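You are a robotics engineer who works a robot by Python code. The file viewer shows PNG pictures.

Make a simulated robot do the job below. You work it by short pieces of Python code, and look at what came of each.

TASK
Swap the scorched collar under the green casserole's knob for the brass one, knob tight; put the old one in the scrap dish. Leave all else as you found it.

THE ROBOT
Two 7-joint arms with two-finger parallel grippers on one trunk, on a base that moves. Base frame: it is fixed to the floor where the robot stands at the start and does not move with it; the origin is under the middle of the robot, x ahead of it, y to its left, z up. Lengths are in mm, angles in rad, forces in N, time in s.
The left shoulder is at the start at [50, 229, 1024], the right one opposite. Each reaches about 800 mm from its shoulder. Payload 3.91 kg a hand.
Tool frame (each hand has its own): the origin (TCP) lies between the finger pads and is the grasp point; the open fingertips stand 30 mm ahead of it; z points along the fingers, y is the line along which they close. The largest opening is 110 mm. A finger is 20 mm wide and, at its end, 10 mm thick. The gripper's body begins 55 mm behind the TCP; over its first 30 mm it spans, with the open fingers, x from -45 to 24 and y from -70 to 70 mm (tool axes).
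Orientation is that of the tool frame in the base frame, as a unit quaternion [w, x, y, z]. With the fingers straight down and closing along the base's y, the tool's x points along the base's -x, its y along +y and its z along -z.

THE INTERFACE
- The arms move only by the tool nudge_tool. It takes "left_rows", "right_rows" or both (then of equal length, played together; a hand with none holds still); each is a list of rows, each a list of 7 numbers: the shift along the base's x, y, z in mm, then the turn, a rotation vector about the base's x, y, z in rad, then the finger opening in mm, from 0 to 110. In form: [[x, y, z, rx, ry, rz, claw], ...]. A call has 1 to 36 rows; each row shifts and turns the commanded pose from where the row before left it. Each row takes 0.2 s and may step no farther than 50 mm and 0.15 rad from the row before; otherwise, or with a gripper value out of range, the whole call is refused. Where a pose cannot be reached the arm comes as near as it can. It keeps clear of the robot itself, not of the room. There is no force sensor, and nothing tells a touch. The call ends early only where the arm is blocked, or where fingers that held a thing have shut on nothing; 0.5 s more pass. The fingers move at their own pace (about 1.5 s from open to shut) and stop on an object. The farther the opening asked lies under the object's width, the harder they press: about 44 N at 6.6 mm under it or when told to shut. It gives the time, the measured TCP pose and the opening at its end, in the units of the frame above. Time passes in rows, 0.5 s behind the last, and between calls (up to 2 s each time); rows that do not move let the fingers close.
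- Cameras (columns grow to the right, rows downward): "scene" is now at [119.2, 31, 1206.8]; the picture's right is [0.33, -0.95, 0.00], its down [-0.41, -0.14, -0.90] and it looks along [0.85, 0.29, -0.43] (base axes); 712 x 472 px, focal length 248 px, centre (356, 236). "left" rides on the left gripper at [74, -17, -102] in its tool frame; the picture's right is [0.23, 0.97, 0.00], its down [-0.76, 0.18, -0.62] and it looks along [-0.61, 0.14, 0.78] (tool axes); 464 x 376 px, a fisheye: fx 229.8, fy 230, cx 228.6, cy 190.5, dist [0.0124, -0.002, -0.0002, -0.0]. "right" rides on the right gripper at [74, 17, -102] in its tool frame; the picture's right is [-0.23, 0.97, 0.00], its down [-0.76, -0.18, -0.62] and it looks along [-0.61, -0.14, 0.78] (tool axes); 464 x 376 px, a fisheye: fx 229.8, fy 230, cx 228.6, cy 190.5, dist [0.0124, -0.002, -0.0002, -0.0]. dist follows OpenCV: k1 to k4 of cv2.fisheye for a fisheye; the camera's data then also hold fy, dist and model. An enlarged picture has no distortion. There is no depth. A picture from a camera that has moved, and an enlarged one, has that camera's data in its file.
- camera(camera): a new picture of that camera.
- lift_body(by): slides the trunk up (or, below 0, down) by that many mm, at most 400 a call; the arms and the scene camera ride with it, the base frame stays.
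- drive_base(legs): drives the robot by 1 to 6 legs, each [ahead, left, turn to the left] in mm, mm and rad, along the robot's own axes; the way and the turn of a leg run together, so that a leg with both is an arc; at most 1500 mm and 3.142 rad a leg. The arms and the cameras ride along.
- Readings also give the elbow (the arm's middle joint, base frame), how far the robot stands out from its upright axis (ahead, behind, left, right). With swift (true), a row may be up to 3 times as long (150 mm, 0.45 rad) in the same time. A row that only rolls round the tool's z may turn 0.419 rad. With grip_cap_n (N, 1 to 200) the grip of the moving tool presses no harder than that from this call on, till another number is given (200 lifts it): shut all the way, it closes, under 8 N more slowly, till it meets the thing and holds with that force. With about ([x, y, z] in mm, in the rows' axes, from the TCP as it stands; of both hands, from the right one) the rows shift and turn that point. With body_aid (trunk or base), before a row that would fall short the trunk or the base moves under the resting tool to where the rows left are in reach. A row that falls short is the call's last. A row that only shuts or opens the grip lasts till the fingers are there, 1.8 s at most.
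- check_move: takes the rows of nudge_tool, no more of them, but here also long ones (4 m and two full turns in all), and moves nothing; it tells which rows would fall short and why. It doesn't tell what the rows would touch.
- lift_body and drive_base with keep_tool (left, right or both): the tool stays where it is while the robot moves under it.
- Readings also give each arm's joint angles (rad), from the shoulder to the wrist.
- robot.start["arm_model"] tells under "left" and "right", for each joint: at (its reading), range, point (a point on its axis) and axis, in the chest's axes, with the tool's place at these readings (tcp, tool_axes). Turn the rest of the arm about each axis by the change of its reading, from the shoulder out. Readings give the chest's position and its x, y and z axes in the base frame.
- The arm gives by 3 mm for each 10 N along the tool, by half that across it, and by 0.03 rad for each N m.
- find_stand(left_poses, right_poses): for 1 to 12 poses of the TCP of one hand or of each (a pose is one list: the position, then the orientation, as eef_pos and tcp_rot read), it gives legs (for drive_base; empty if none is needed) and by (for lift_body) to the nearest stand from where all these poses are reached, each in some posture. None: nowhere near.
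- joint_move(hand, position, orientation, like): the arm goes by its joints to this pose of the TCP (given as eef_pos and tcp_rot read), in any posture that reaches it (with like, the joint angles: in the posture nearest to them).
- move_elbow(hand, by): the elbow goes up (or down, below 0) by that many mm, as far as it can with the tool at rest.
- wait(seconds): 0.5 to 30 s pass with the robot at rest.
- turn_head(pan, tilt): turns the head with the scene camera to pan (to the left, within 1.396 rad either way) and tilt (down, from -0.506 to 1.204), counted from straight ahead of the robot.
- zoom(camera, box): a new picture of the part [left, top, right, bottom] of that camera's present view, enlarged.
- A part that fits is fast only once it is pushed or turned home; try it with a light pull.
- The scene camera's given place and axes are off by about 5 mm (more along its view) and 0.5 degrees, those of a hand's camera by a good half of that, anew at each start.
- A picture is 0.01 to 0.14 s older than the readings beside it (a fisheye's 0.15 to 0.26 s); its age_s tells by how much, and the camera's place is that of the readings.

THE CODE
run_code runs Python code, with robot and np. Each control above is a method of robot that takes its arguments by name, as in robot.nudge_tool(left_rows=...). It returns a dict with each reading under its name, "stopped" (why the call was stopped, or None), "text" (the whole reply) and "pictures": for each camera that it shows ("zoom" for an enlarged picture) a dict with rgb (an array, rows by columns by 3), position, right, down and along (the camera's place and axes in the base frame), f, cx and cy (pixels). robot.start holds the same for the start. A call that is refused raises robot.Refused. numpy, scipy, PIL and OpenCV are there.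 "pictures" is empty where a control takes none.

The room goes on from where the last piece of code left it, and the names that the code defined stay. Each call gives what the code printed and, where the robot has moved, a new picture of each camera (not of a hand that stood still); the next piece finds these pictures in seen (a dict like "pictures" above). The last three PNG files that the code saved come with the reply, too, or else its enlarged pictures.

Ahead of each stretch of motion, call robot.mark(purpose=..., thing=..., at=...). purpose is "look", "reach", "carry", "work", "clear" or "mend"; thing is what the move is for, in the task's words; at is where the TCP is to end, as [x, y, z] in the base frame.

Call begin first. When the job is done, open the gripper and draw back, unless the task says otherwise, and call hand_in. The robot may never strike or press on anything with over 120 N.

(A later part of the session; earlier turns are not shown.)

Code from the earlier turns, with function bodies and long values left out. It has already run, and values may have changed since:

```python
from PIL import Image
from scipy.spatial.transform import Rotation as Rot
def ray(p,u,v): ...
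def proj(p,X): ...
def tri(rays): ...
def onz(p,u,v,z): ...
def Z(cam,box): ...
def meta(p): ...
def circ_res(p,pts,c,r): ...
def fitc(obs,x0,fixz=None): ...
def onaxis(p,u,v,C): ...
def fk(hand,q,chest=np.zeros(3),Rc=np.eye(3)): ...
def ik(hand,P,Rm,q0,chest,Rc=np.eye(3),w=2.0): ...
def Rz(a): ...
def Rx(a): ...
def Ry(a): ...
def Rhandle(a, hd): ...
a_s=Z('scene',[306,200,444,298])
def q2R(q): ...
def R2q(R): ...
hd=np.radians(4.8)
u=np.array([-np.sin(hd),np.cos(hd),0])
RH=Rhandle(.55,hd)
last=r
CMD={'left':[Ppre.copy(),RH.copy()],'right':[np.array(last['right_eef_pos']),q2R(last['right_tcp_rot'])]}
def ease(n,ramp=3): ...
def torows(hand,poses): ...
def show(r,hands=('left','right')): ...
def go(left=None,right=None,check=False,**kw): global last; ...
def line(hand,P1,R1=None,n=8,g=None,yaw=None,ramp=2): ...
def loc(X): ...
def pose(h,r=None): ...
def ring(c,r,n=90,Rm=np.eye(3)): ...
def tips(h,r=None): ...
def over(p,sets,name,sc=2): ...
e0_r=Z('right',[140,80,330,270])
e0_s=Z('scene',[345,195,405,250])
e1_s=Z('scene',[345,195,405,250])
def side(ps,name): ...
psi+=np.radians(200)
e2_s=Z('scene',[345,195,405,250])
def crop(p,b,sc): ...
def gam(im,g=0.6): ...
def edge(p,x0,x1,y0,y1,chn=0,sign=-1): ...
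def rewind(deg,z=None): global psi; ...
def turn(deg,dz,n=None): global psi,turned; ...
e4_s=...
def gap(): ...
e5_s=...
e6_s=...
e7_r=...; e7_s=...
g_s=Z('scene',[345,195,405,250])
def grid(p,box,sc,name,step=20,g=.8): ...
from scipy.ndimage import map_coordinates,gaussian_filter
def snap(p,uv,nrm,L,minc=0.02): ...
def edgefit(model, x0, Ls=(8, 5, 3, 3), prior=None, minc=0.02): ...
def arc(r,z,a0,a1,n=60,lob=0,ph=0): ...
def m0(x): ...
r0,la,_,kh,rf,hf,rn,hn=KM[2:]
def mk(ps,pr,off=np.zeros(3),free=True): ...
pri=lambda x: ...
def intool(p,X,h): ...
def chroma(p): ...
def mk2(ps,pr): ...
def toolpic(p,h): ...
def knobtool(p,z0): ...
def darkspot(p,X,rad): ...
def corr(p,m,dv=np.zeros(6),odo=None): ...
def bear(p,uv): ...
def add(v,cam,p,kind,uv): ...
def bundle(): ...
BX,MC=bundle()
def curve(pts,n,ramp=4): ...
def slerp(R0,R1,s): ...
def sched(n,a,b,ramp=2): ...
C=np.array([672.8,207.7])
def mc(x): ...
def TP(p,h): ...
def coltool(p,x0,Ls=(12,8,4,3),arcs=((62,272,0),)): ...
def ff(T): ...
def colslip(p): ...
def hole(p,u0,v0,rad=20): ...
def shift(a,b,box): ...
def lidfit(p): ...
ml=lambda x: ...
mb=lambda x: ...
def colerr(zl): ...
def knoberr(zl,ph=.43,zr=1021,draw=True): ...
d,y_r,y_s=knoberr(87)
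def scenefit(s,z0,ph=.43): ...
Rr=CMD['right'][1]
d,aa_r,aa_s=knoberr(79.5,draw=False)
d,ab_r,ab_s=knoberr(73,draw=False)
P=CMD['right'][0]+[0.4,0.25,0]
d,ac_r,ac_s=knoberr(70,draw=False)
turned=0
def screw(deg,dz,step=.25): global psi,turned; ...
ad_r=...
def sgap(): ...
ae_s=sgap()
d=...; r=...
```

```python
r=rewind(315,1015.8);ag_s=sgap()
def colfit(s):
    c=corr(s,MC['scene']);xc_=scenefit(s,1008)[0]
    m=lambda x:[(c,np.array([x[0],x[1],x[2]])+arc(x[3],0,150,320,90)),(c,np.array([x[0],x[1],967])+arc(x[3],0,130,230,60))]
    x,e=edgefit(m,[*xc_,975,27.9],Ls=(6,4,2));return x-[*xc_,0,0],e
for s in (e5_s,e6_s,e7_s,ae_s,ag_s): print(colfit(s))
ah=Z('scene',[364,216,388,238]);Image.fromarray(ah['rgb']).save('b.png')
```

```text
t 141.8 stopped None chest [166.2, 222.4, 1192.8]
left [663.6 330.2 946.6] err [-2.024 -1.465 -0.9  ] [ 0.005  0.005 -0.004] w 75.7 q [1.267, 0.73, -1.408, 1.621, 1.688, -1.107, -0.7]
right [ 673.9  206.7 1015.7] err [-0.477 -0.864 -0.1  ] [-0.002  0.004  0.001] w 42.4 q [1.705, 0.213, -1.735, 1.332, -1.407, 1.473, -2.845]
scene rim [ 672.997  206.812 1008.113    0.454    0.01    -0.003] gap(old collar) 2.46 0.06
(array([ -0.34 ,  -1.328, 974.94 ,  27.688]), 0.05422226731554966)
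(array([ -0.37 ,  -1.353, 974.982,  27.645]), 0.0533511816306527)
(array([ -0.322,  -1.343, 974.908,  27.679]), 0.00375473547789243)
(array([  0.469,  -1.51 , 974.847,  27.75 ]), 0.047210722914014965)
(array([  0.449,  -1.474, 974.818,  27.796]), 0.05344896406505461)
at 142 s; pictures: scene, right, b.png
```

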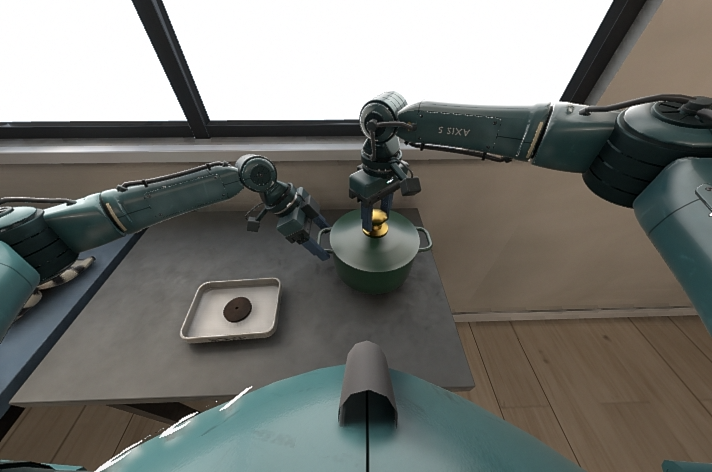

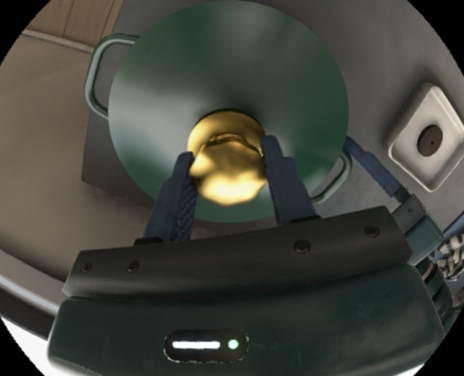

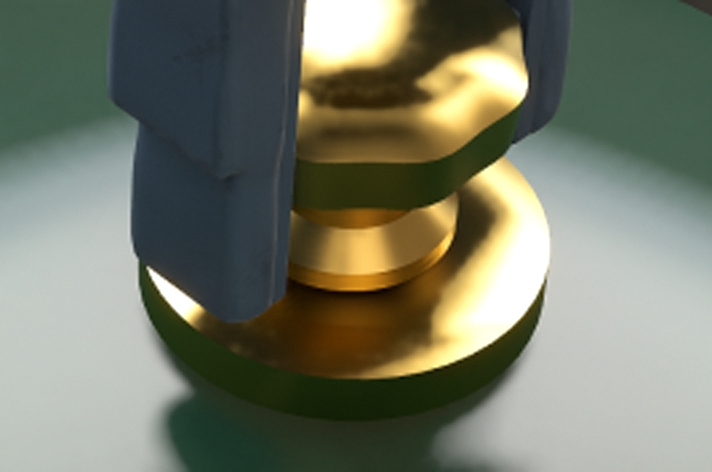

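```python
def yawerr(): return Rot.from_matrix(q2R(last['right_tcp_rot'])@CMD['right'][1].T).as_rotvec()[2]
for z in (1015.0,1014.2):
    r=screw(-315,-1.0)
    if r['stopped'] or abs(yawerr())>.012 or r['right_width']>43.2: break
    r=rewind(315,z);ai_s=sgap()
print(turned)
ai_r=Z('right',[140,80,330,270]);side([e0_r,ai_r],'a.png')
```

```text
t 147.0 stopped None chest [165.0, 223.0, 1194.8]
left [663.7 330.2 946.6] err [-1.924 -1.465 -0.9  ] [ 0.005  0.005 -0.004] w 75.7 q [1.265, 0.728, -1.408, 1.62, 1.688, -1.105, -0.702]
right [ 673.5  206.9 1013.2] err [-0.877 -0.664 -1.6  ] [-0.003 -0.    -0.009] w 42.4 q [1.993, 0.094, -2.192, 1.333, -0.979, 1.175, 2.545]
t 151.8 stopped None chest [165.6, 224.1, 1192.6]
left [663.7 330.2 946.6] err [-1.924 -1.465 -0.9  ] [ 0.005  0.005 -0.004] w 75.8 q [1.267, 0.73, -1.408, 1.621, 1.688, -1.107, -0.7]
right [ 673.1  206.7 1013.4] err [-1.277 -0.864 -1.6  ] [ 0.002  0.005 -0.002] w 42.4 q [1.716, 0.216, -1.752, 1.339, -1.395, 1.459, -2.841]
scene rim [ 672.578  206.55  1007.246    0.446    0.007   -0.004] gap(old collar) 1.6 0.06
t 157.0 stopped None chest [165.6, 223.9, 1192.5]
left [663.6 329.4 947.7] err [-2.024 -2.265  0.2  ] [ 0.005  0.005 -0.004] w 75.8 q [1.267, 0.73, -1.407, 1.621, 1.688, -1.108, -0.7]
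right [ 673.6  205.8 1012.3] err [-0.777 -1.764 -1.7  ] [-0.003  0.003 -0.009] w 42.4 q [1.979, 0.105, -2.168, 1.337, -1.005, 1.19, 2.555]
t 161.7 stopped None chest [165.6, 224.1, 1192.7]
left [663.6 329.4 947.7] err [-2.024 -2.265  0.2  ] [ 0.005  0.005 -0.004] w 75.8 q [1.267, 0.73, -1.408, 1.621, 1.688, -1.107, -0.7]
right [ 673.   207.  1015.2] err [-1.377 -0.564  1.   ] [-0.     0.    -0.002] w 42.4 q [1.707, 0.216, -1.737, 1.339, -1.408, 1.471, -2.838]
scene rim [ 671.942  206.496 1006.38     0.43     0.006   -0.005] gap(old collar) 0.73 0.06
-1260
at 162 s; pictures: scene, b.png, a.png
```

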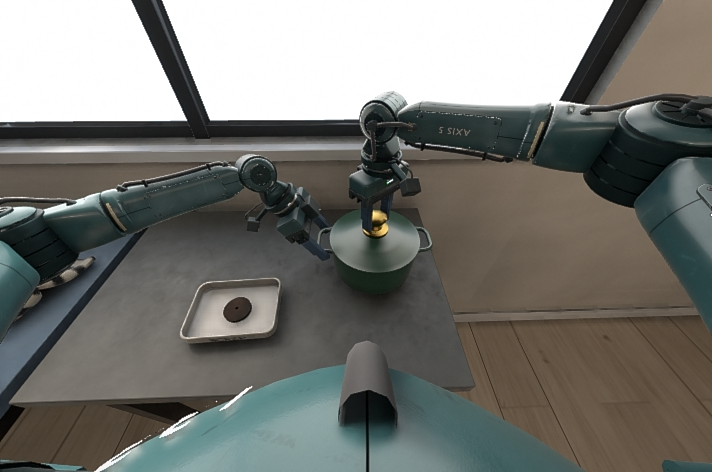

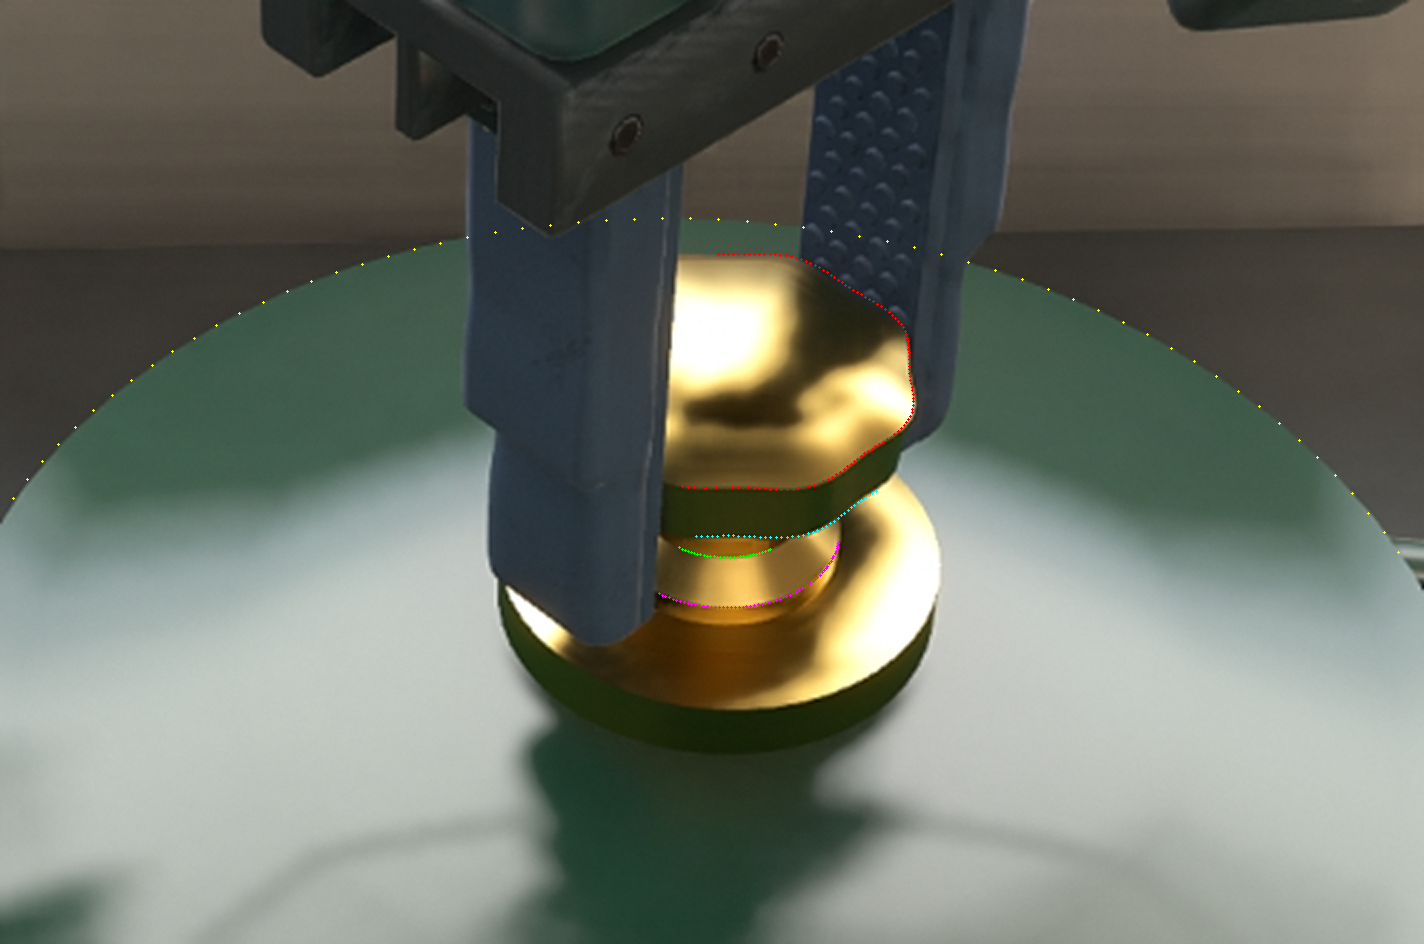

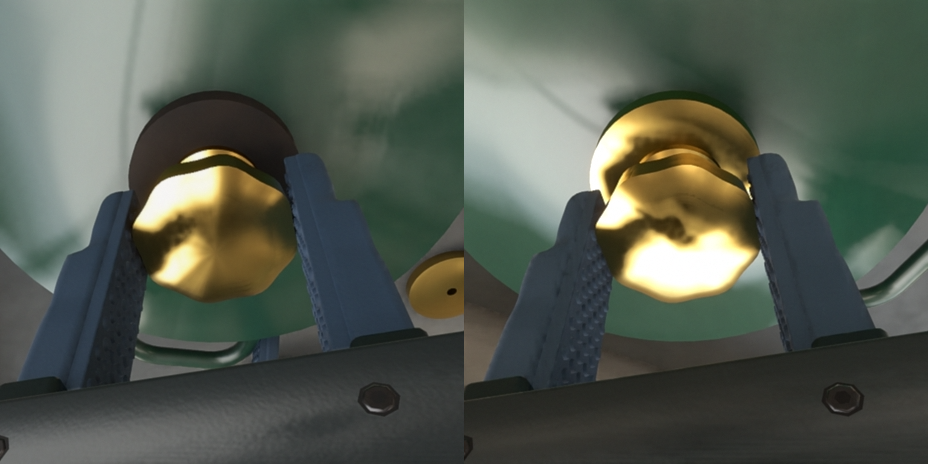

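```python
import io,contextlib
def q(fn,*a,**k):
    with contextlib.redirect_stdout(io.StringIO()): return fn(*a,**k)
def rep():
    el=Rot.from_matrix(q2R(last['left_tcp_rot'])@CMD['left'][1].T).as_rotvec()
    print(turned,'lag',round(yawerr(),3),'w',last['right_width'],'R',last['right_eef_pos'],'L',last['left_eef_pos'],el,last['stopped'])
r=q(screw,-150,-.4,step=.2);rep()
while turned>-1260-290 and not last['stopped'] and yawerr()<.010 and last['right_width']<43:
    r=q(screw,-10,-.03,step=.2);rep()
aj_r=Z('right',[140,80,330,270]);aj_s=Z('scene',[345,195,405,250]);side([ai_r,aj_r],'a.png');side([e1_s,aj_s],'b.png')
```

```text
-1410 lag -0.009 w 42.4 R [672.8, 206.7, 1014.8] L [663.6, 329.4, 947.7] [ 0.005  0.005 -0.004] None
-1420 lag -0.004 w 42.4 R [672.8, 206.7, 1014.7] L [663.7, 329.4, 947.7] [ 0.005  0.005 -0.004] None
-1430 lag -0.001 w 42.4 R [672.8, 206.7, 1014.7] L [663.7, 329.4, 947.7] [ 0.005  0.005 -0.004] None
-1440 lag 0.003 w 42.4 R [672.8, 206.8, 1014.7] L [663.7, 329.4, 947.7] [ 0.005  0.005 -0.004] None
-1450 lag -0.003 w 42.4 R [672.9, 207.0, 1014.7] L [663.7, 329.4, 947.7] [ 0.005  0.003 -0.001] None
-1460 lag 0.009 w 42.4 R [672.9, 207.9, 1014.8] L [663.7, 329.4, 947.7] [ 0.005  0.003 -0.001] None
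-1470 lag 0.004 w 42.4 R [673.1, 208.3, 1014.8] L [663.7, 329.5, 947.7] [ 0.005  0.003 -0.001] None
-1480 lag 0.007 w 42.4 R [674.0, 205.1, 1014.1] L [663.8, 329.5, 947.7] [ 0.005  0.003 -0.001] None
-1490 lag 0.004 w 42.4 R [673.9, 204.7, 1014.0] L [663.9, 329.6, 947.7] [ 0.005  0.003 -0.001] None
-1500 lag 0.004 w 42.4 R [673.5, 204.9, 1013.9] L [664.0, 329.8, 947.7] [ 0.004  0.002 -0.   ] None
-1510 lag 0.008 w 42.4 R [674.3, 205.0, 1013.8] L [664.1, 329.4, 947.1] [ 0.004  0.002 -0.   ] None
-1520 lag 0.005 w 42.3 R [673.0, 205.8, 1014.0] L [664.1, 329.5, 947.1] [ 0.004  0.002 -0.   ] None
-1530 lag 0.004 w 42.3 R [672.6, 206.3, 1014.0] L [664.2, 329.6, 947.1] [ 0.004  0.002 -0.   ] None
-1540 lag 0.006 w 42.1 R [672.6, 205.9, 1014.4] L [664.3, 329.6, 947.0] [ 0.004  0.002 -0.   ] None
-1550 lag -0.0 w 42.1 R [673.7, 207.4, 1013.9] L [664.4, 329.7, 947.0] [ 0.004  0.002 -0.   ] None
at 179 s; pictures: scene, right, a.png, b.png
```

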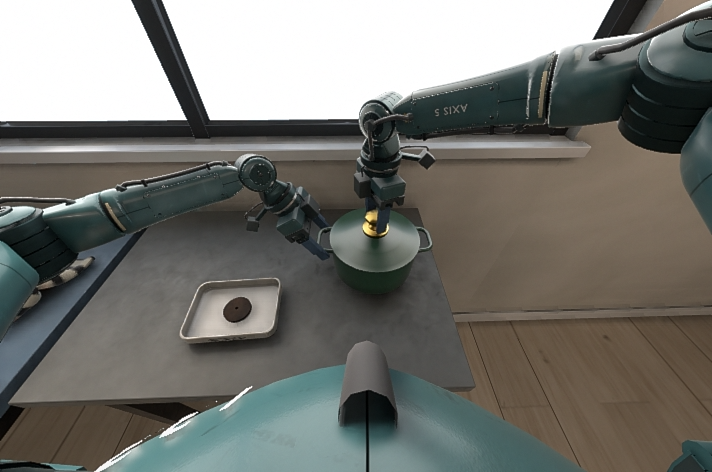

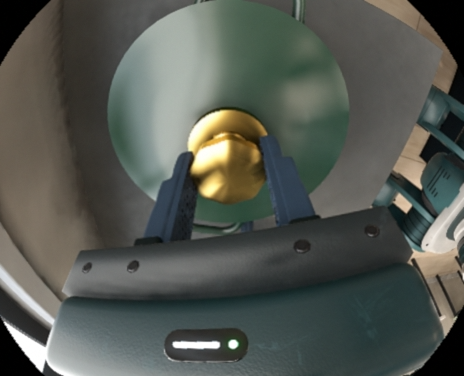

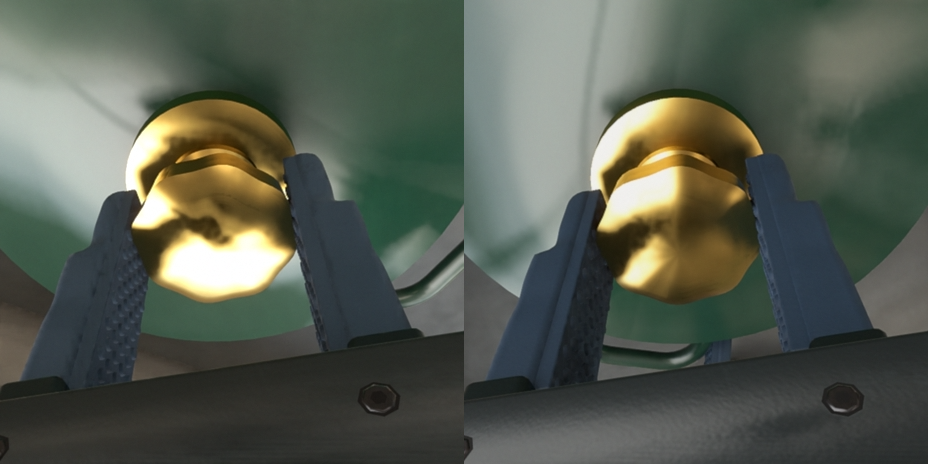

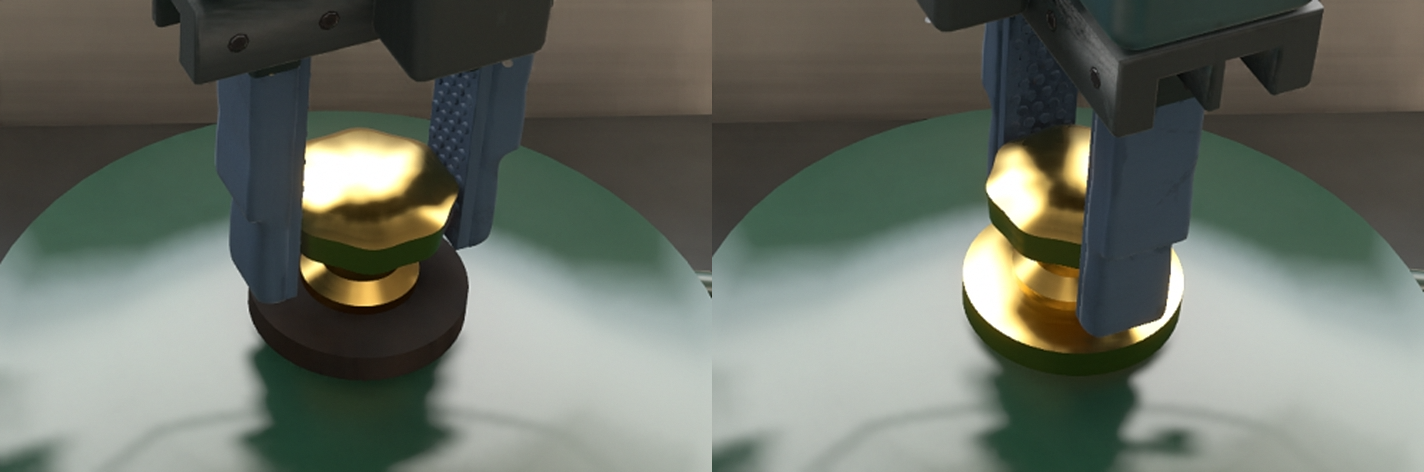

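```python
def scenefit2(s,z0,ph,draw='c.png'):
    c=corr(s,MC['scene'])
    xc_,e=edgefit(lambda x:[(c,np.array([x[0],x[1],947.9])+arc(100.9,0,a,b,40)) for a,b in((30,62),(-62,-35))],[672.8,207.7],Ls=(10,5,3))
    def m(x):
        W=lambda X:x[:3]+X
        return [(c,W(arc(r0,0,0,178,120,la,x[3]))),(c,W(arc(r0,-kh,115,160,40,la,x[3]))),(c,W(arc(rf,-hf,120,180)))]
    x,e=edgefit(m,[xc_[0],xc_[1]-1.4,z0,ph],Ls=(5,4,2,2),prior=lambda x:np.array([3*(x[0]-xc_[0])]))
    over(c,[X for _,X in m(x)],draw);return x-[*xc_,0,0],round(np.degrees(x[3]),1),round(e,2)
print(scenefit2(e0_s,1005.7,.07),scenefit2(aj_s,1005.7,.07))
r=q(screw,-20,0,step=.1);rep()
ak_r=Z('right',[140,80,330,270]);ak_s=Z('scene',[345,195,405,250]);side([aj_r,ak_r],'a.png');side([aj_s,ak_s],'b.png')
print(scenefit2(ak_s,1005.7,.07))
```

```text
(array([   0.   ,   -1.442, 1005.891,    0.101]), np.float64(5.8), 0.06) (array([   0.008,   -1.485, 1005.937,    0.212]), np.float64(12.1), 0.06)
-1570 lag 0.003 w 42.3 R [673.2, 207.3, 1013.8] L [664.5, 329.8, 947.0] [ 0.004  0.002 -0.   ] None
(array([  -0.003,   -1.455, 1005.878,   -0.133]), np.float64(-7.6), 0.04)
at 180 s; pictures: scene, right, a.png, b.png, c.png
```

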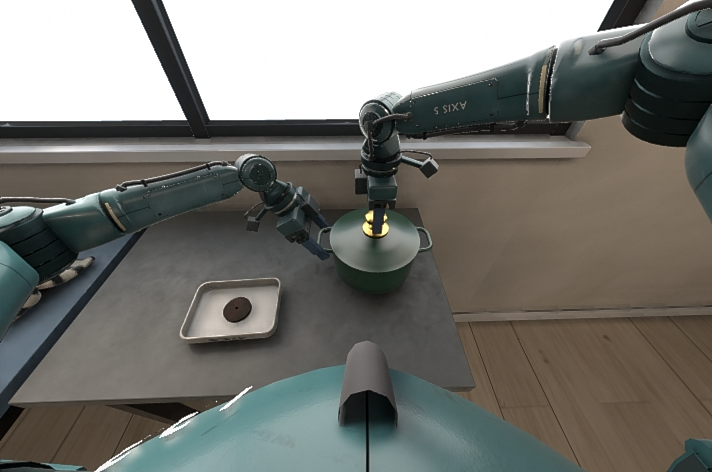

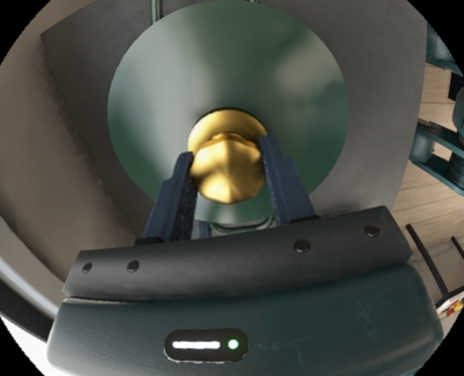

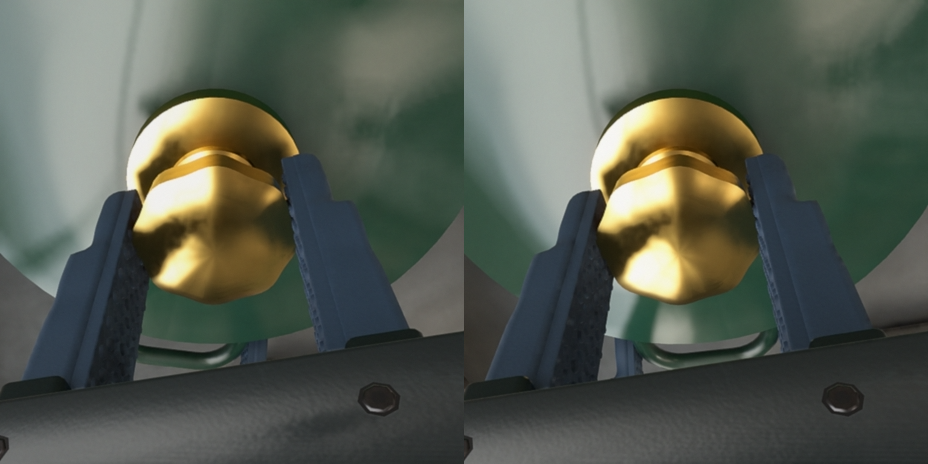

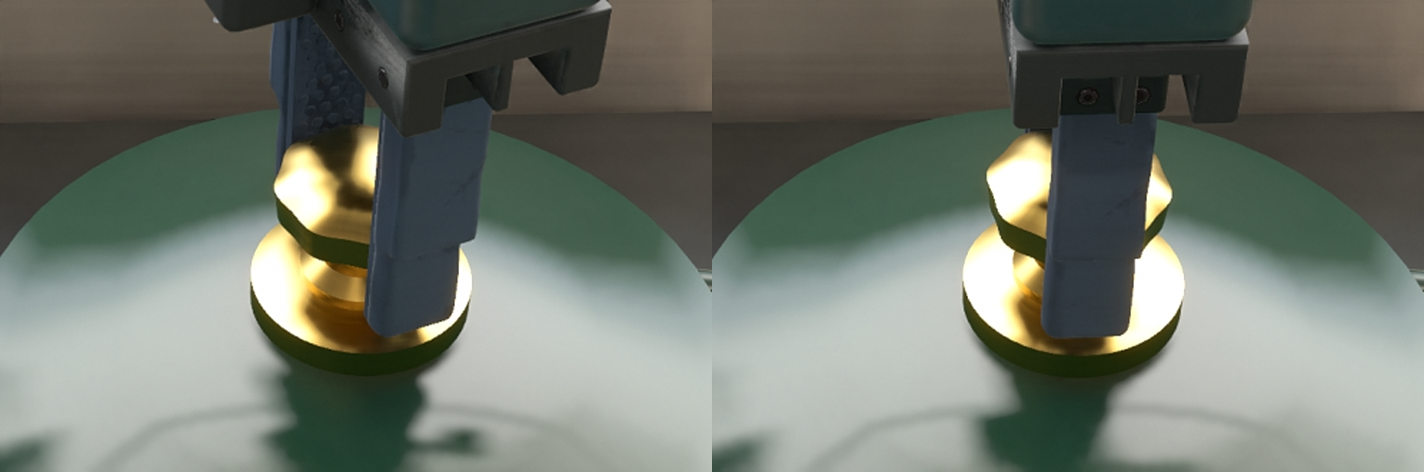

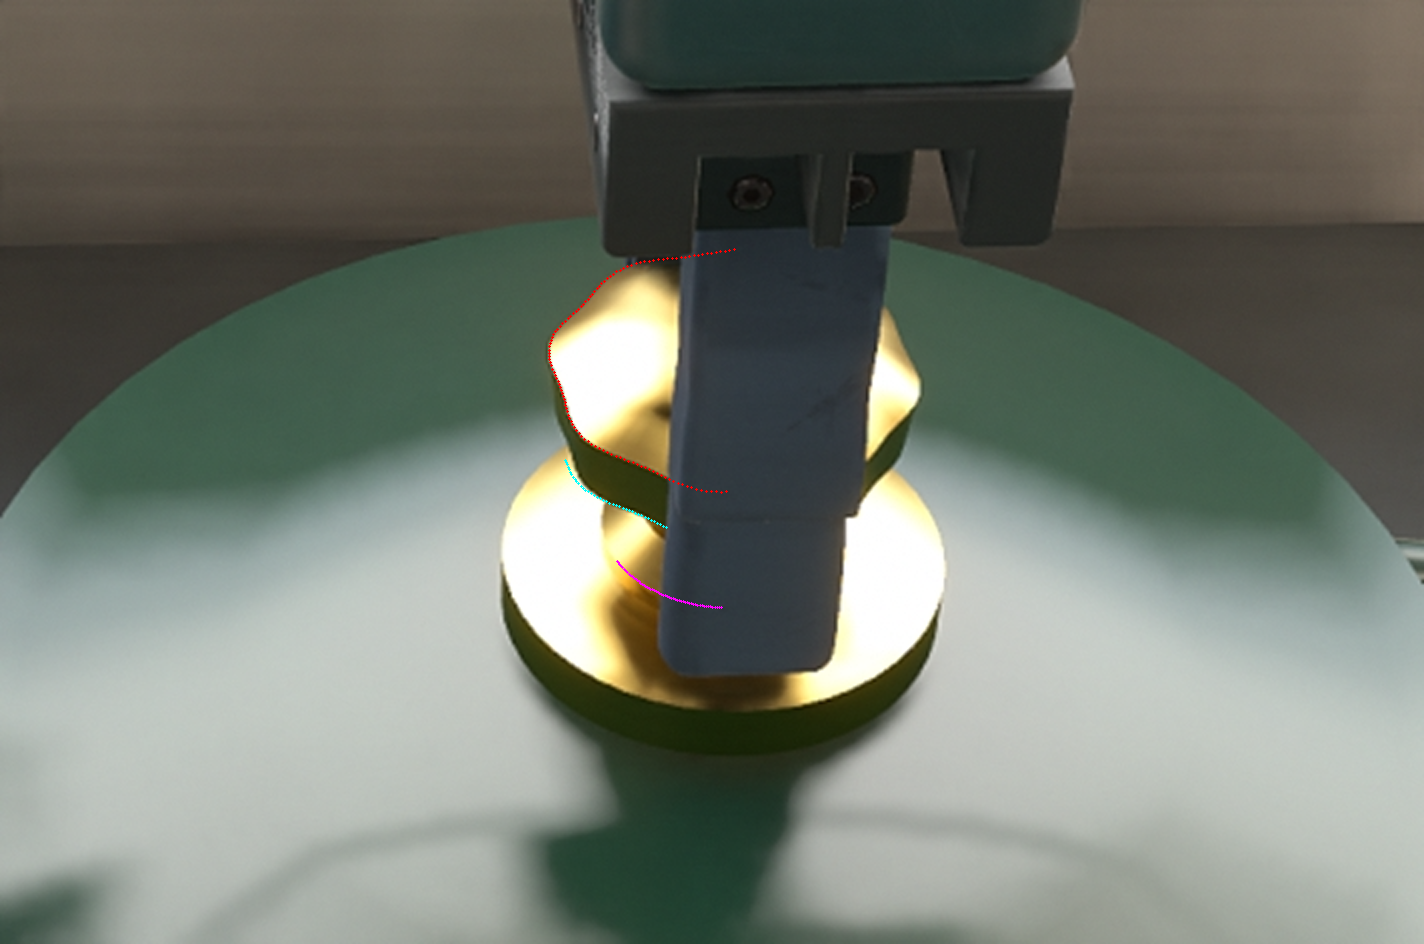

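```python
def rimfit(s,z0,ph,arcs):
    c=corr(s,MC['scene'])
    xc_,e=edgefit(lambda x:[(c,np.array([x[0],x[1],947.9])+arc(100.9,0,a,b,40)) for a,b in((30,62),(-62,-35))],[672.8,207.7],Ls=(10,5,3))
    m=lambda x:[(c,np.array([xc_[0],xc_[1]-1.45,x[0]])+arc(r0,0,a,b,60,la,x[1])) for a,b in arcs]
    x,e=edgefit(m,[z0,ph],Ls=(4,3,2,2));return round(x[0],2),round(np.degrees(x[1]),1),round(e,2)
A1=((165,235),);A2=((112,172),)
for nm,s,t,ph,A in [('e0',e0_s,0,.1,A2),('e1',e1_s,90,.1,A1),('e2',e2_s,290,.43,A1),('e4',e4_s,605,.43,A1),('e5',e5_s,920,.43,A1),('e6',e6_s,1235,.43,A1),('ac',ac_s,1550,.45,A1),('ae',ae_s,1235,.45,A1),('ag',ag_s,920,.45,A1),('ai',ai_s,290,.43,A1),('aj',aj_s,0,.2,A2),('ak',ak_s,-20,-.13,((112,152),))]:
    z,p_,e=rimfit(s,1005.8+t/360,ph,A);print(nm,t,z,round(z-t/360,2),p_,e)
```

```text
e0 0 1005.85 1005.85 4.5 0.0
e1 90 1005.93 1005.68 5.4 0.06
e2 290 1006.53 1005.72 24.5 0.06
e4 605 1007.42 1005.74 24.3 0.05
e5 920 1008.21 1005.65 24.6 0.0
e6 1235 1009.15 1005.72 25.6 0.0
ac 1550 1009.72 1005.41 26.6 0.06
ae 1235 1008.88 1005.45 26.5 0.01
ag 920 1008.01 1005.45 26.0 0.06
ai 290 1006.29 1005.48 24.8 0.06
aj 0 1005.88 1005.88 11.6 0.0
ak -20 1005.88 1005.94 -7.7 0.0
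at 180 s; pictures: none, as the robot has not moved
```

```python
def facets(s,z=947.9,R=100.9,rngs=((25,63),(-63,-30))):
    c=corr(s,MC['scene'])
    xc_,e=edgefit(lambda x:[(c,np.array([x[0],x[1],z])+arc(R,0,a,b,40)) for a,b in rngs],[672.8,207.7],Ls=(10,5,3))
    im=gaussian_filter(s['rgb'].astype(float),(0.7,0.7,0))[...,1];out=[]
    for a,b in rngs:
        th=np.radians(np.arange(a,b,.2));rr=np.arange(-1.3,1.3,.05)
        X=np.stack([xc_[0]+np.outer(np.cos(th),R+rr),xc_[1]+np.outer(np.sin(th),R+rr),np.full((len(th),len(rr)),z)],-1)
        uv=proj(c,X.reshape(-1,3));I=map_coordinates(im,[uv[:,1],uv[:,0]],order=1,mode='nearest').reshape(len(th),-1)
        hi=I[:,:6].mean(1,keepdims=True);lo=I[:,-6:].mean(1,keepdims=True);e=((I-lo)/(hi-lo)).sum(1)*.05
        e=e-np.polyval(np.polyfit(th,e,2),th);out.append((th,np.clip(e,-.4,.4)))
    return np.concatenate([o[0] for o in out]),np.concatenate([o[1] for o in out])
th,e=facets(ak_s);print(sorted([(round(abs((e*np.exp(1j*N*th)).mean())*2,3),N) for N in range(20,100)])[-5:])
N=max(range(20,100,4),key=lambda N:abs((e*np.exp(1j*N*th)).mean()));print(N)
for nm,s in [('e0',e0_s),('e1',e1_s),('e2',e2_s),('e4',e4_s),('e7',e7_s),('g',g_s),('y',y_s),('ac',ac_s),('ae',ae_s),('ag',ag_s),('ai',ai_s),('aj',aj_s),('ak',ak_s)]:
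    th,e=facets(s);c_=(e*np.exp(1j*N*th)).mean()*2;print(nm,round(abs(c_),3),round(np.degrees(np.angle(c_))/N,2))
```

```text
[(np.float64(0.039), 52), (np.float64(0.045), 53), (np.float64(0.051), 60), (np.float64(0.053), 57), (np.float64(0.059), 56)]
56
e0 0.066 -1.87
e1 0.063 -1.92
e2 0.069 -1.95
e4 0.055 0.14
e7 0.06 -1.32
g 0.067 -1.27
y 0.057 -1.41
ac 0.071 -1.49
ae 0.065 -1.55
ag 0.063 -1.58
ai 0.064 -1.88
aj 0.066 2.17
ak 0.059 2.79
at 180 s; pictures: none, as the robot has not moved
```

```python
def lidphase(s):
    th,e=facets(s);c_=(e*np.exp(1j*56*th)).mean()*2;return round(abs(c_),3),round(np.degrees(np.angle(c_))/56,2)
P,Rm=CMD['right'];P=P+[0,0,0.4];a=np.radians(100)
robot.mark(purpose='mend',thing="green casserole's lid (turned with the knob: turn it back)",at=P.tolist())
ps=[(P+[0,0,z],Rm,30) for z in (1.5,3,3.5)]+[(P+[0,0,3.5],Rz(a*s)@Rm,30) for s in ease(15,3)]+[(P+[0,0,z],Rz(a)@Rm,30) for z in (2.5,1,0)]
r=go(right=ps);psi+=a
al_s=Z('scene',[345,195,405,250]);al_r=Z('right',[140,80,330,270]);al2=Z('scene',[306,200,444,298])
print(lidphase(ak_s),lidphase(al_s),'expected',(2.79+100+3.214)%6.4286-3.214)
print(rimfit(al_s,1005.8,np.radians(2.3),((175,240),)))
side([e1_s,al_s],'a.png');side([a_s,al2],'b.png');side([ak_r,al_r],'c.png')
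```

```text
t 184.3 stopped None chest [167.7, 223.9, 1192.9]
left [664.5 329.8 947. ] err [-1.124 -1.865 -0.5  ] [ 0.004  0.002 -0.   ] w 75.7 q [1.269, 0.731, -1.408, 1.623, 1.686, -1.107, -0.698]
right [ 673.6  207.4 1013.8] err [-0.777 -0.164  0.02 ] [-0.003 -0.005 -0.006] w 42.3 q [1.859, 0.173, -1.967, 1.344, -1.211, 1.316, 0.796]
(np.float64(0.059), np.float64(2.79)) (np.float64(0.052), np.float64(-0.54)) expected -0.0676000000000001
(np.float64(1005.71), np.float64(2.2), 0.0)
at 184 s; pictures: scene, right, a.png, b.png, c.png
```

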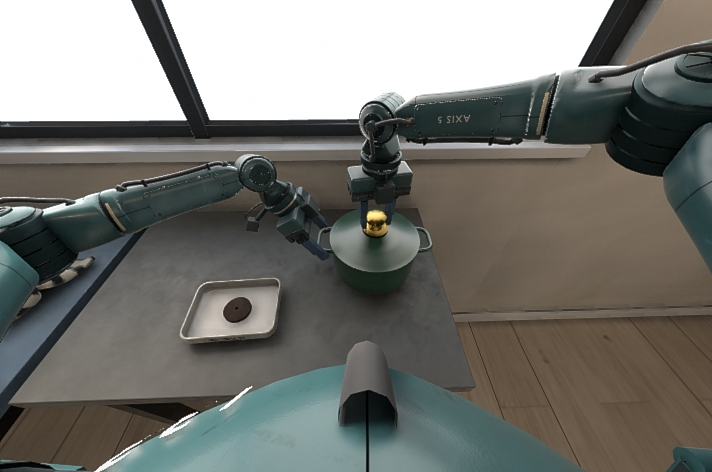

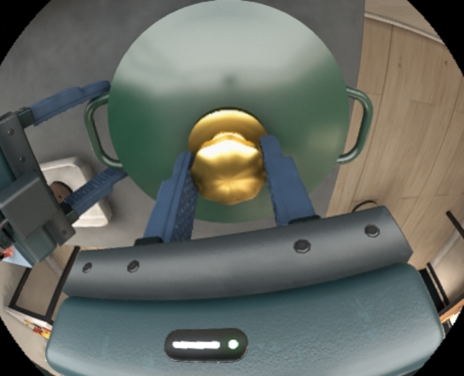

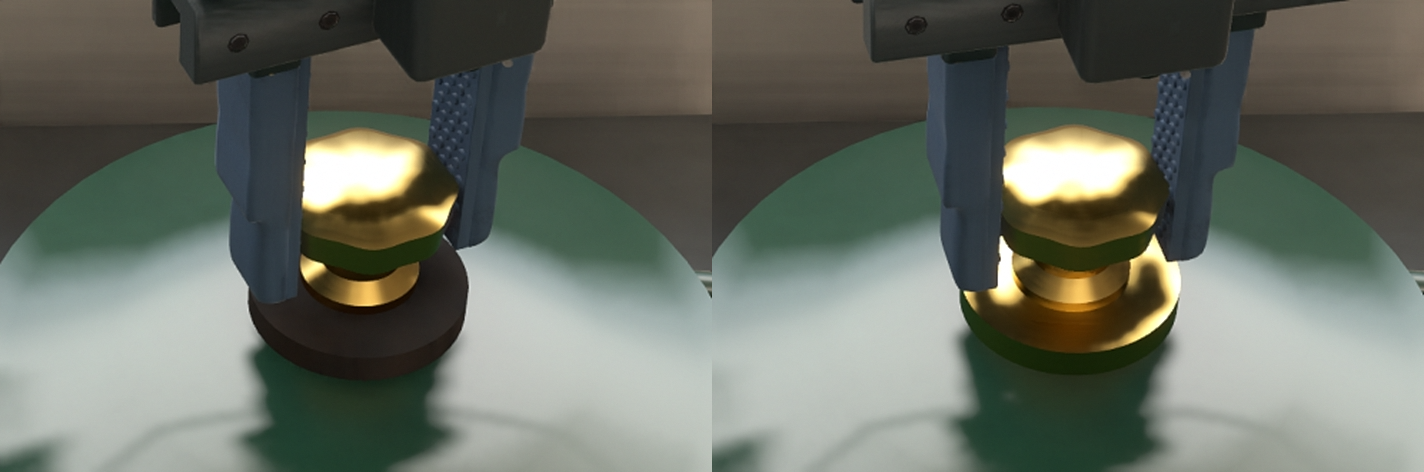

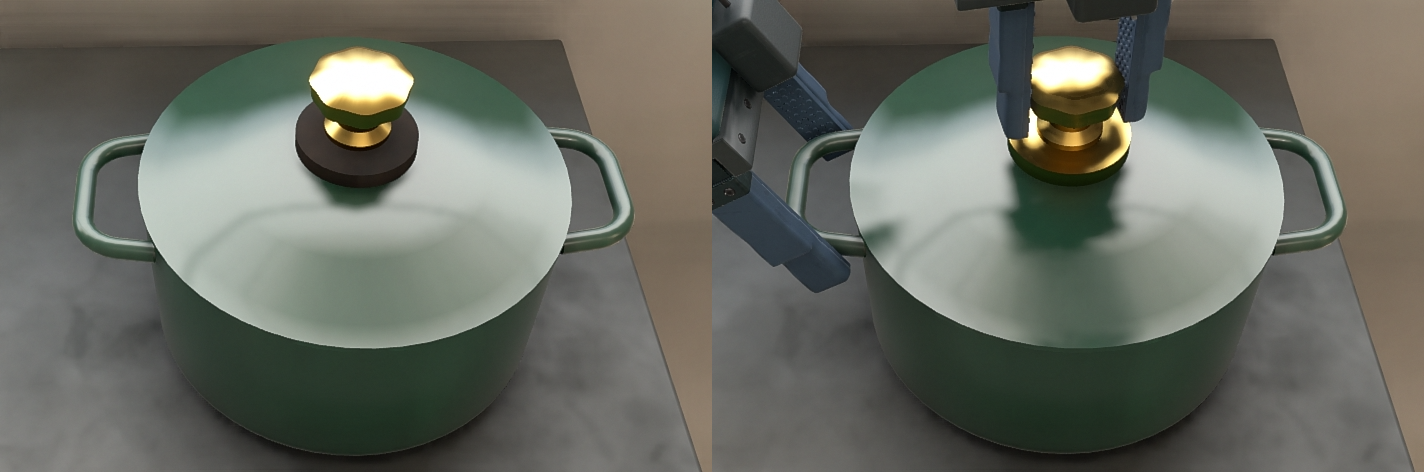

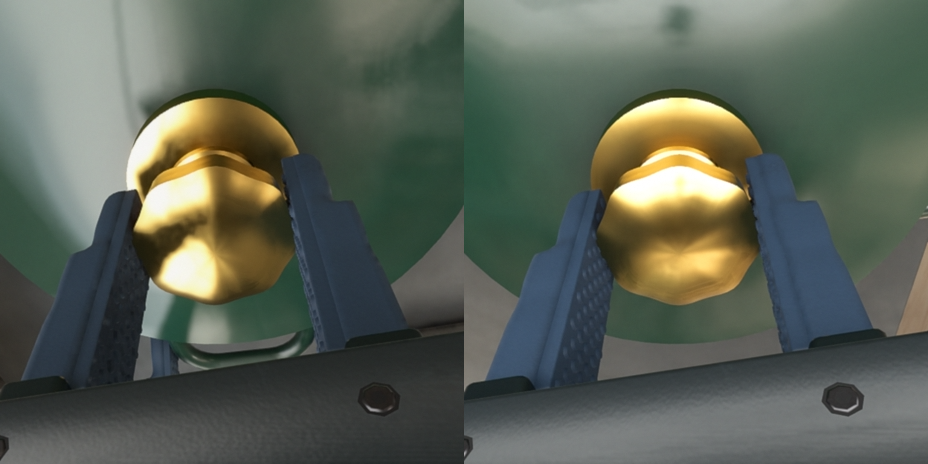

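```python
Pl,Rl=CMD['left'];R2=Rhandle(.96,hd);Cc=np.array([C[0]+1.2,C[1]+1.6,0])
PL=Cc+100.9*u+[0,0,981]
n=14;pp=curve([Pl,Pl-45*RH[:,2],Cc+135*u+[0,0,1008],PL+[0,0,22],PL],n,3)
lp=[(Pl,Rl,96)]+[(p,slerp(RH,R2,s),96 if i<4 else 30) for i,(p,s) in enumerate(zip(pp,sched(n,3,11)))]+[(PL+[0,0,-z],R2,30) for z in (2,4,5.7,7)]
def low(p,Rm):
    X=[p+Rm@np.array([x,y,30]) for x in(-10,10) for y in (-20,20)];return min(x[2]-(947.9+(100.9-min(np.linalg.norm(x[:2]-C),150))*.255) for x in X)
print([round(low(p,Rm)) for p,Rm,_ in lp])
go(left=lp,check=True)
robot.mark(purpose='reach',thing="green casserole's lid (hold it still)",at=(PL-[0,0,7]).tolist())
r=go(left=lp)
am_s=Z('scene',[290,170,430,280]);am_l=Z('left',[150,80,310,240])
```

```text
[-27, -24, -19, -11, -1, 9, 20, 30, 34, 33, 28, 20, 12, 6, 4, 2, 0, -2, -3]
every row is in reach
t 188.8 stopped None chest [167.3, 223.0, 1193.9]
left [665.6 308.6 977.8] err [ 0.043 -1.246  3.8  ] [-0.005 -0.001 -0.   ] w 30.0 q [1.082, 0.787, -1.222, 1.623, 1.984, -0.901, -0.981]
right [ 672.4  207.1 1013.8] err [-1.977 -0.464  0.02 ] [-0.006 -0.003 -0.006] w 42.3 q [1.857, 0.173, -1.967, 1.344, -1.211, 1.316, 0.796]
at 189 s; pictures: scene, left, 238_zoom.png, 239_zoom.png
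```

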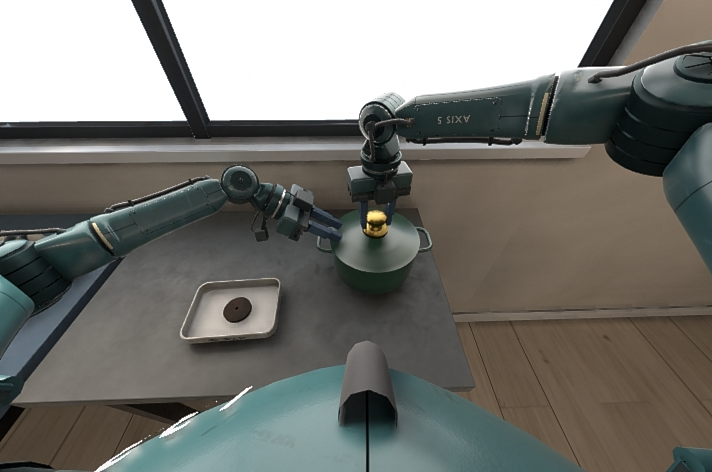

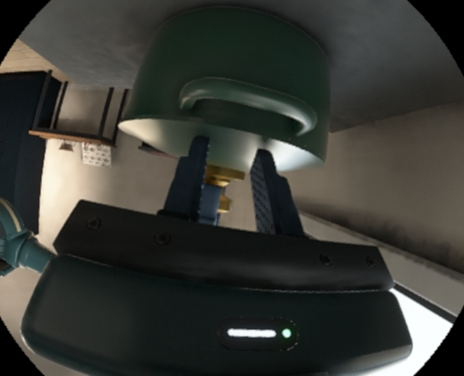

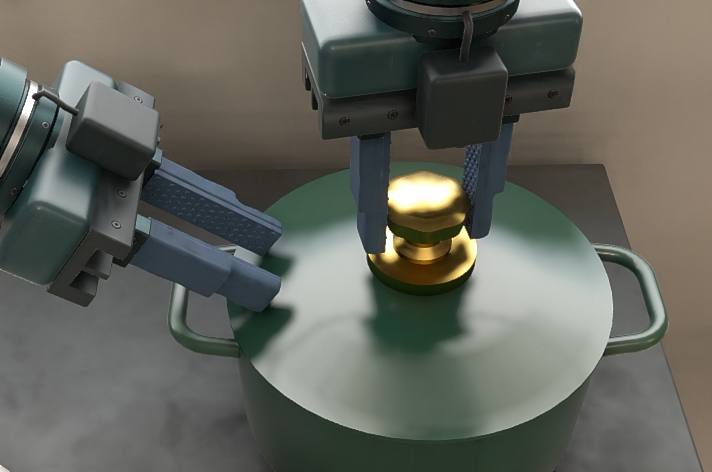

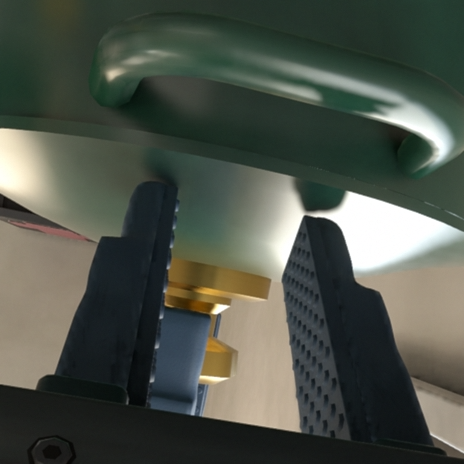

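```python
def state(ph):
    s=Z('scene',[345,195,405,250]);rr=Z('right',[140,80,330,270]);l=Z('left',[150,80,310,240])
    best=min([rimfit(s,1005.7,np.radians(ph-k),((175,240),)) for k in (0,6,12)],key=lambda t:abs(t[0]-1005.68))
    print('lid',lidphase(s),'knob',best);return s,rr,l
st0=state(2.2)
robot.mark(purpose='work',thing="green casserole's knob (tighten against the held lid)",at=CMD['right'][0].tolist())
r=q(screw,-15,-.05,step=.05);rep()
st1=state(2.2)
side([st0[0],st1[0]],'a.png');side([st0[1],st1[1]],'b.png');side([st0[2],st1[2]],'c.png')
```

```text
lid (np.float64(0.058), np.float64(-0.79)) knob (np.float64(1005.66), np.float64(2.4), 0.05)
-1585 lag 0.015 w 42.3 R [672.6, 206.2, 1015.6] L [666.1, 310.2, 976.7] [-0.001 -0.003  0.005] None
lid (np.float64(0.053), np.float64(2.74)) knob (np.float64(1005.71), np.float64(-10.4), 0.0)
at 191 s; pictures: scene, right, a.png, b.png, c.png
```

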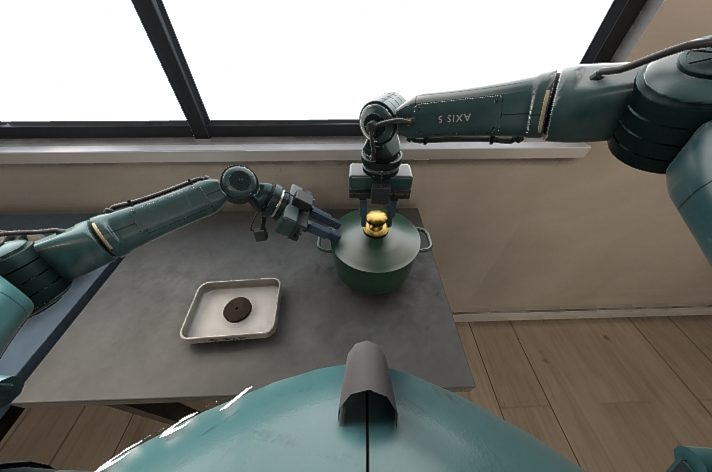

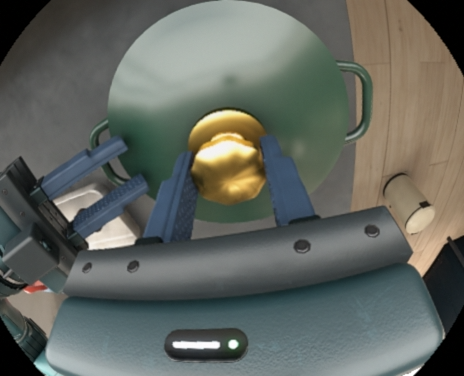

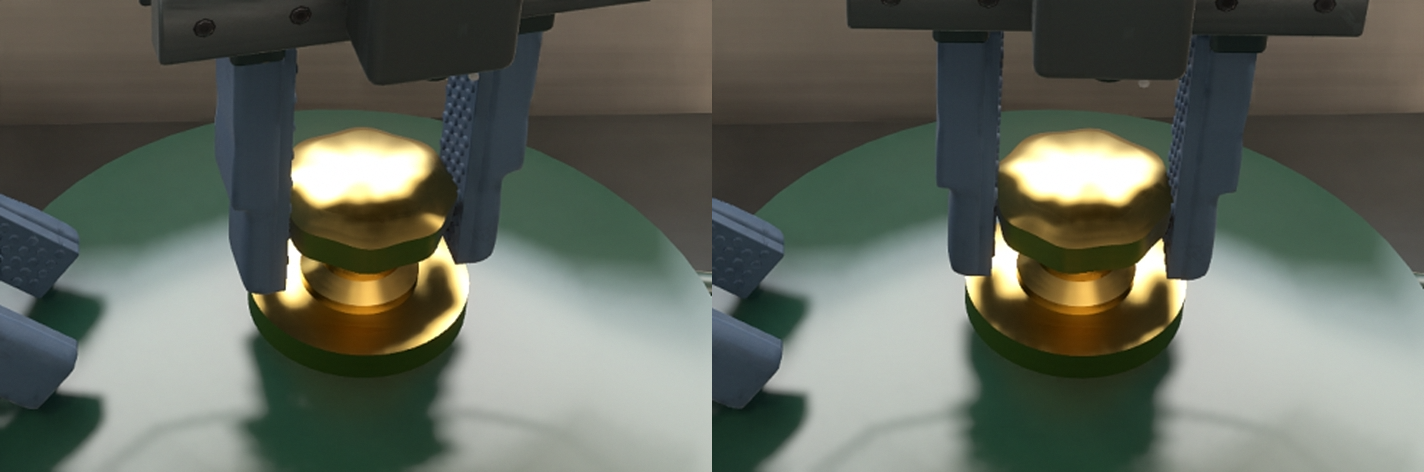

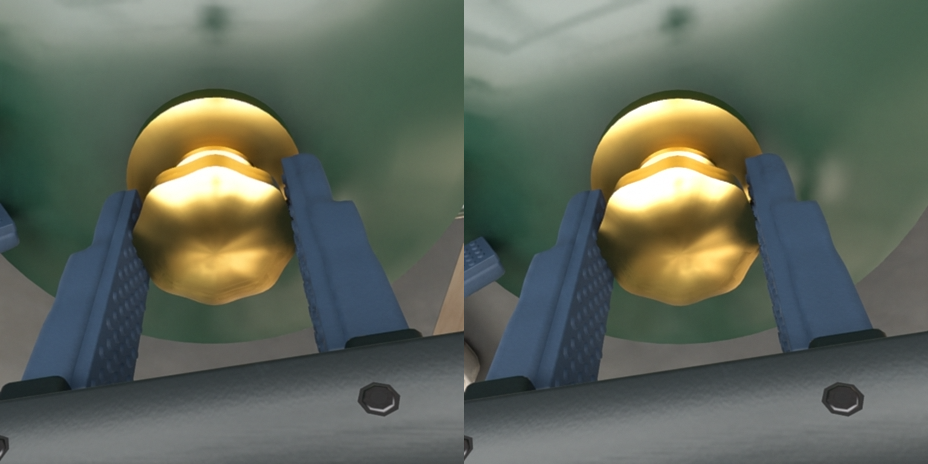

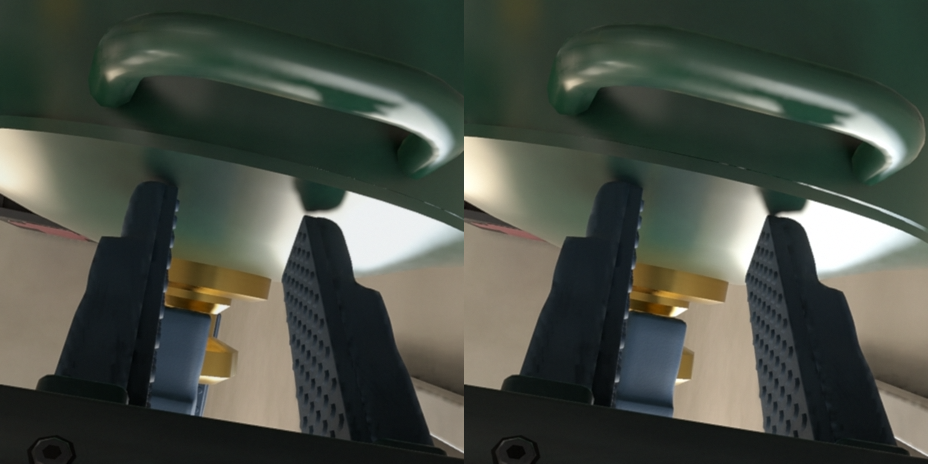

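```python
Pl,Rl=CMD['left'];P,Rm=CMD['right'];a=np.radians(-8)
lp=[(Pl+np.array([0,-1.2,-2])*s,Rl,30) for s in (.5,1,1,1,1,1,1)]
rp=[(P,Rz(a*s)@Rm,30) for s in sched(7,2,7,1)]
r=q(go,left=lp,right=rp);psi+=a;turned-=8;rep()
st2=state(-10.4)
side([st1[0],st2[0]],'a.png');side([st1[1],st2[1]],'b.png');side([st1[2],st2[2]],'c.png')
```

```text
-1593 lag 0.026 w 42.3 R [674.7, 204.6, 1014.0] L [667.7, 309.6, 976.7] [-0.001 -0.005  0.008] None
lid (np.float64(0.049), np.float64(-0.51)) knob (np.float64(1005.73), np.float64(-16.1), 0.04)
at 192 s; pictures: scene, right, a.png, b.png, c.png
```

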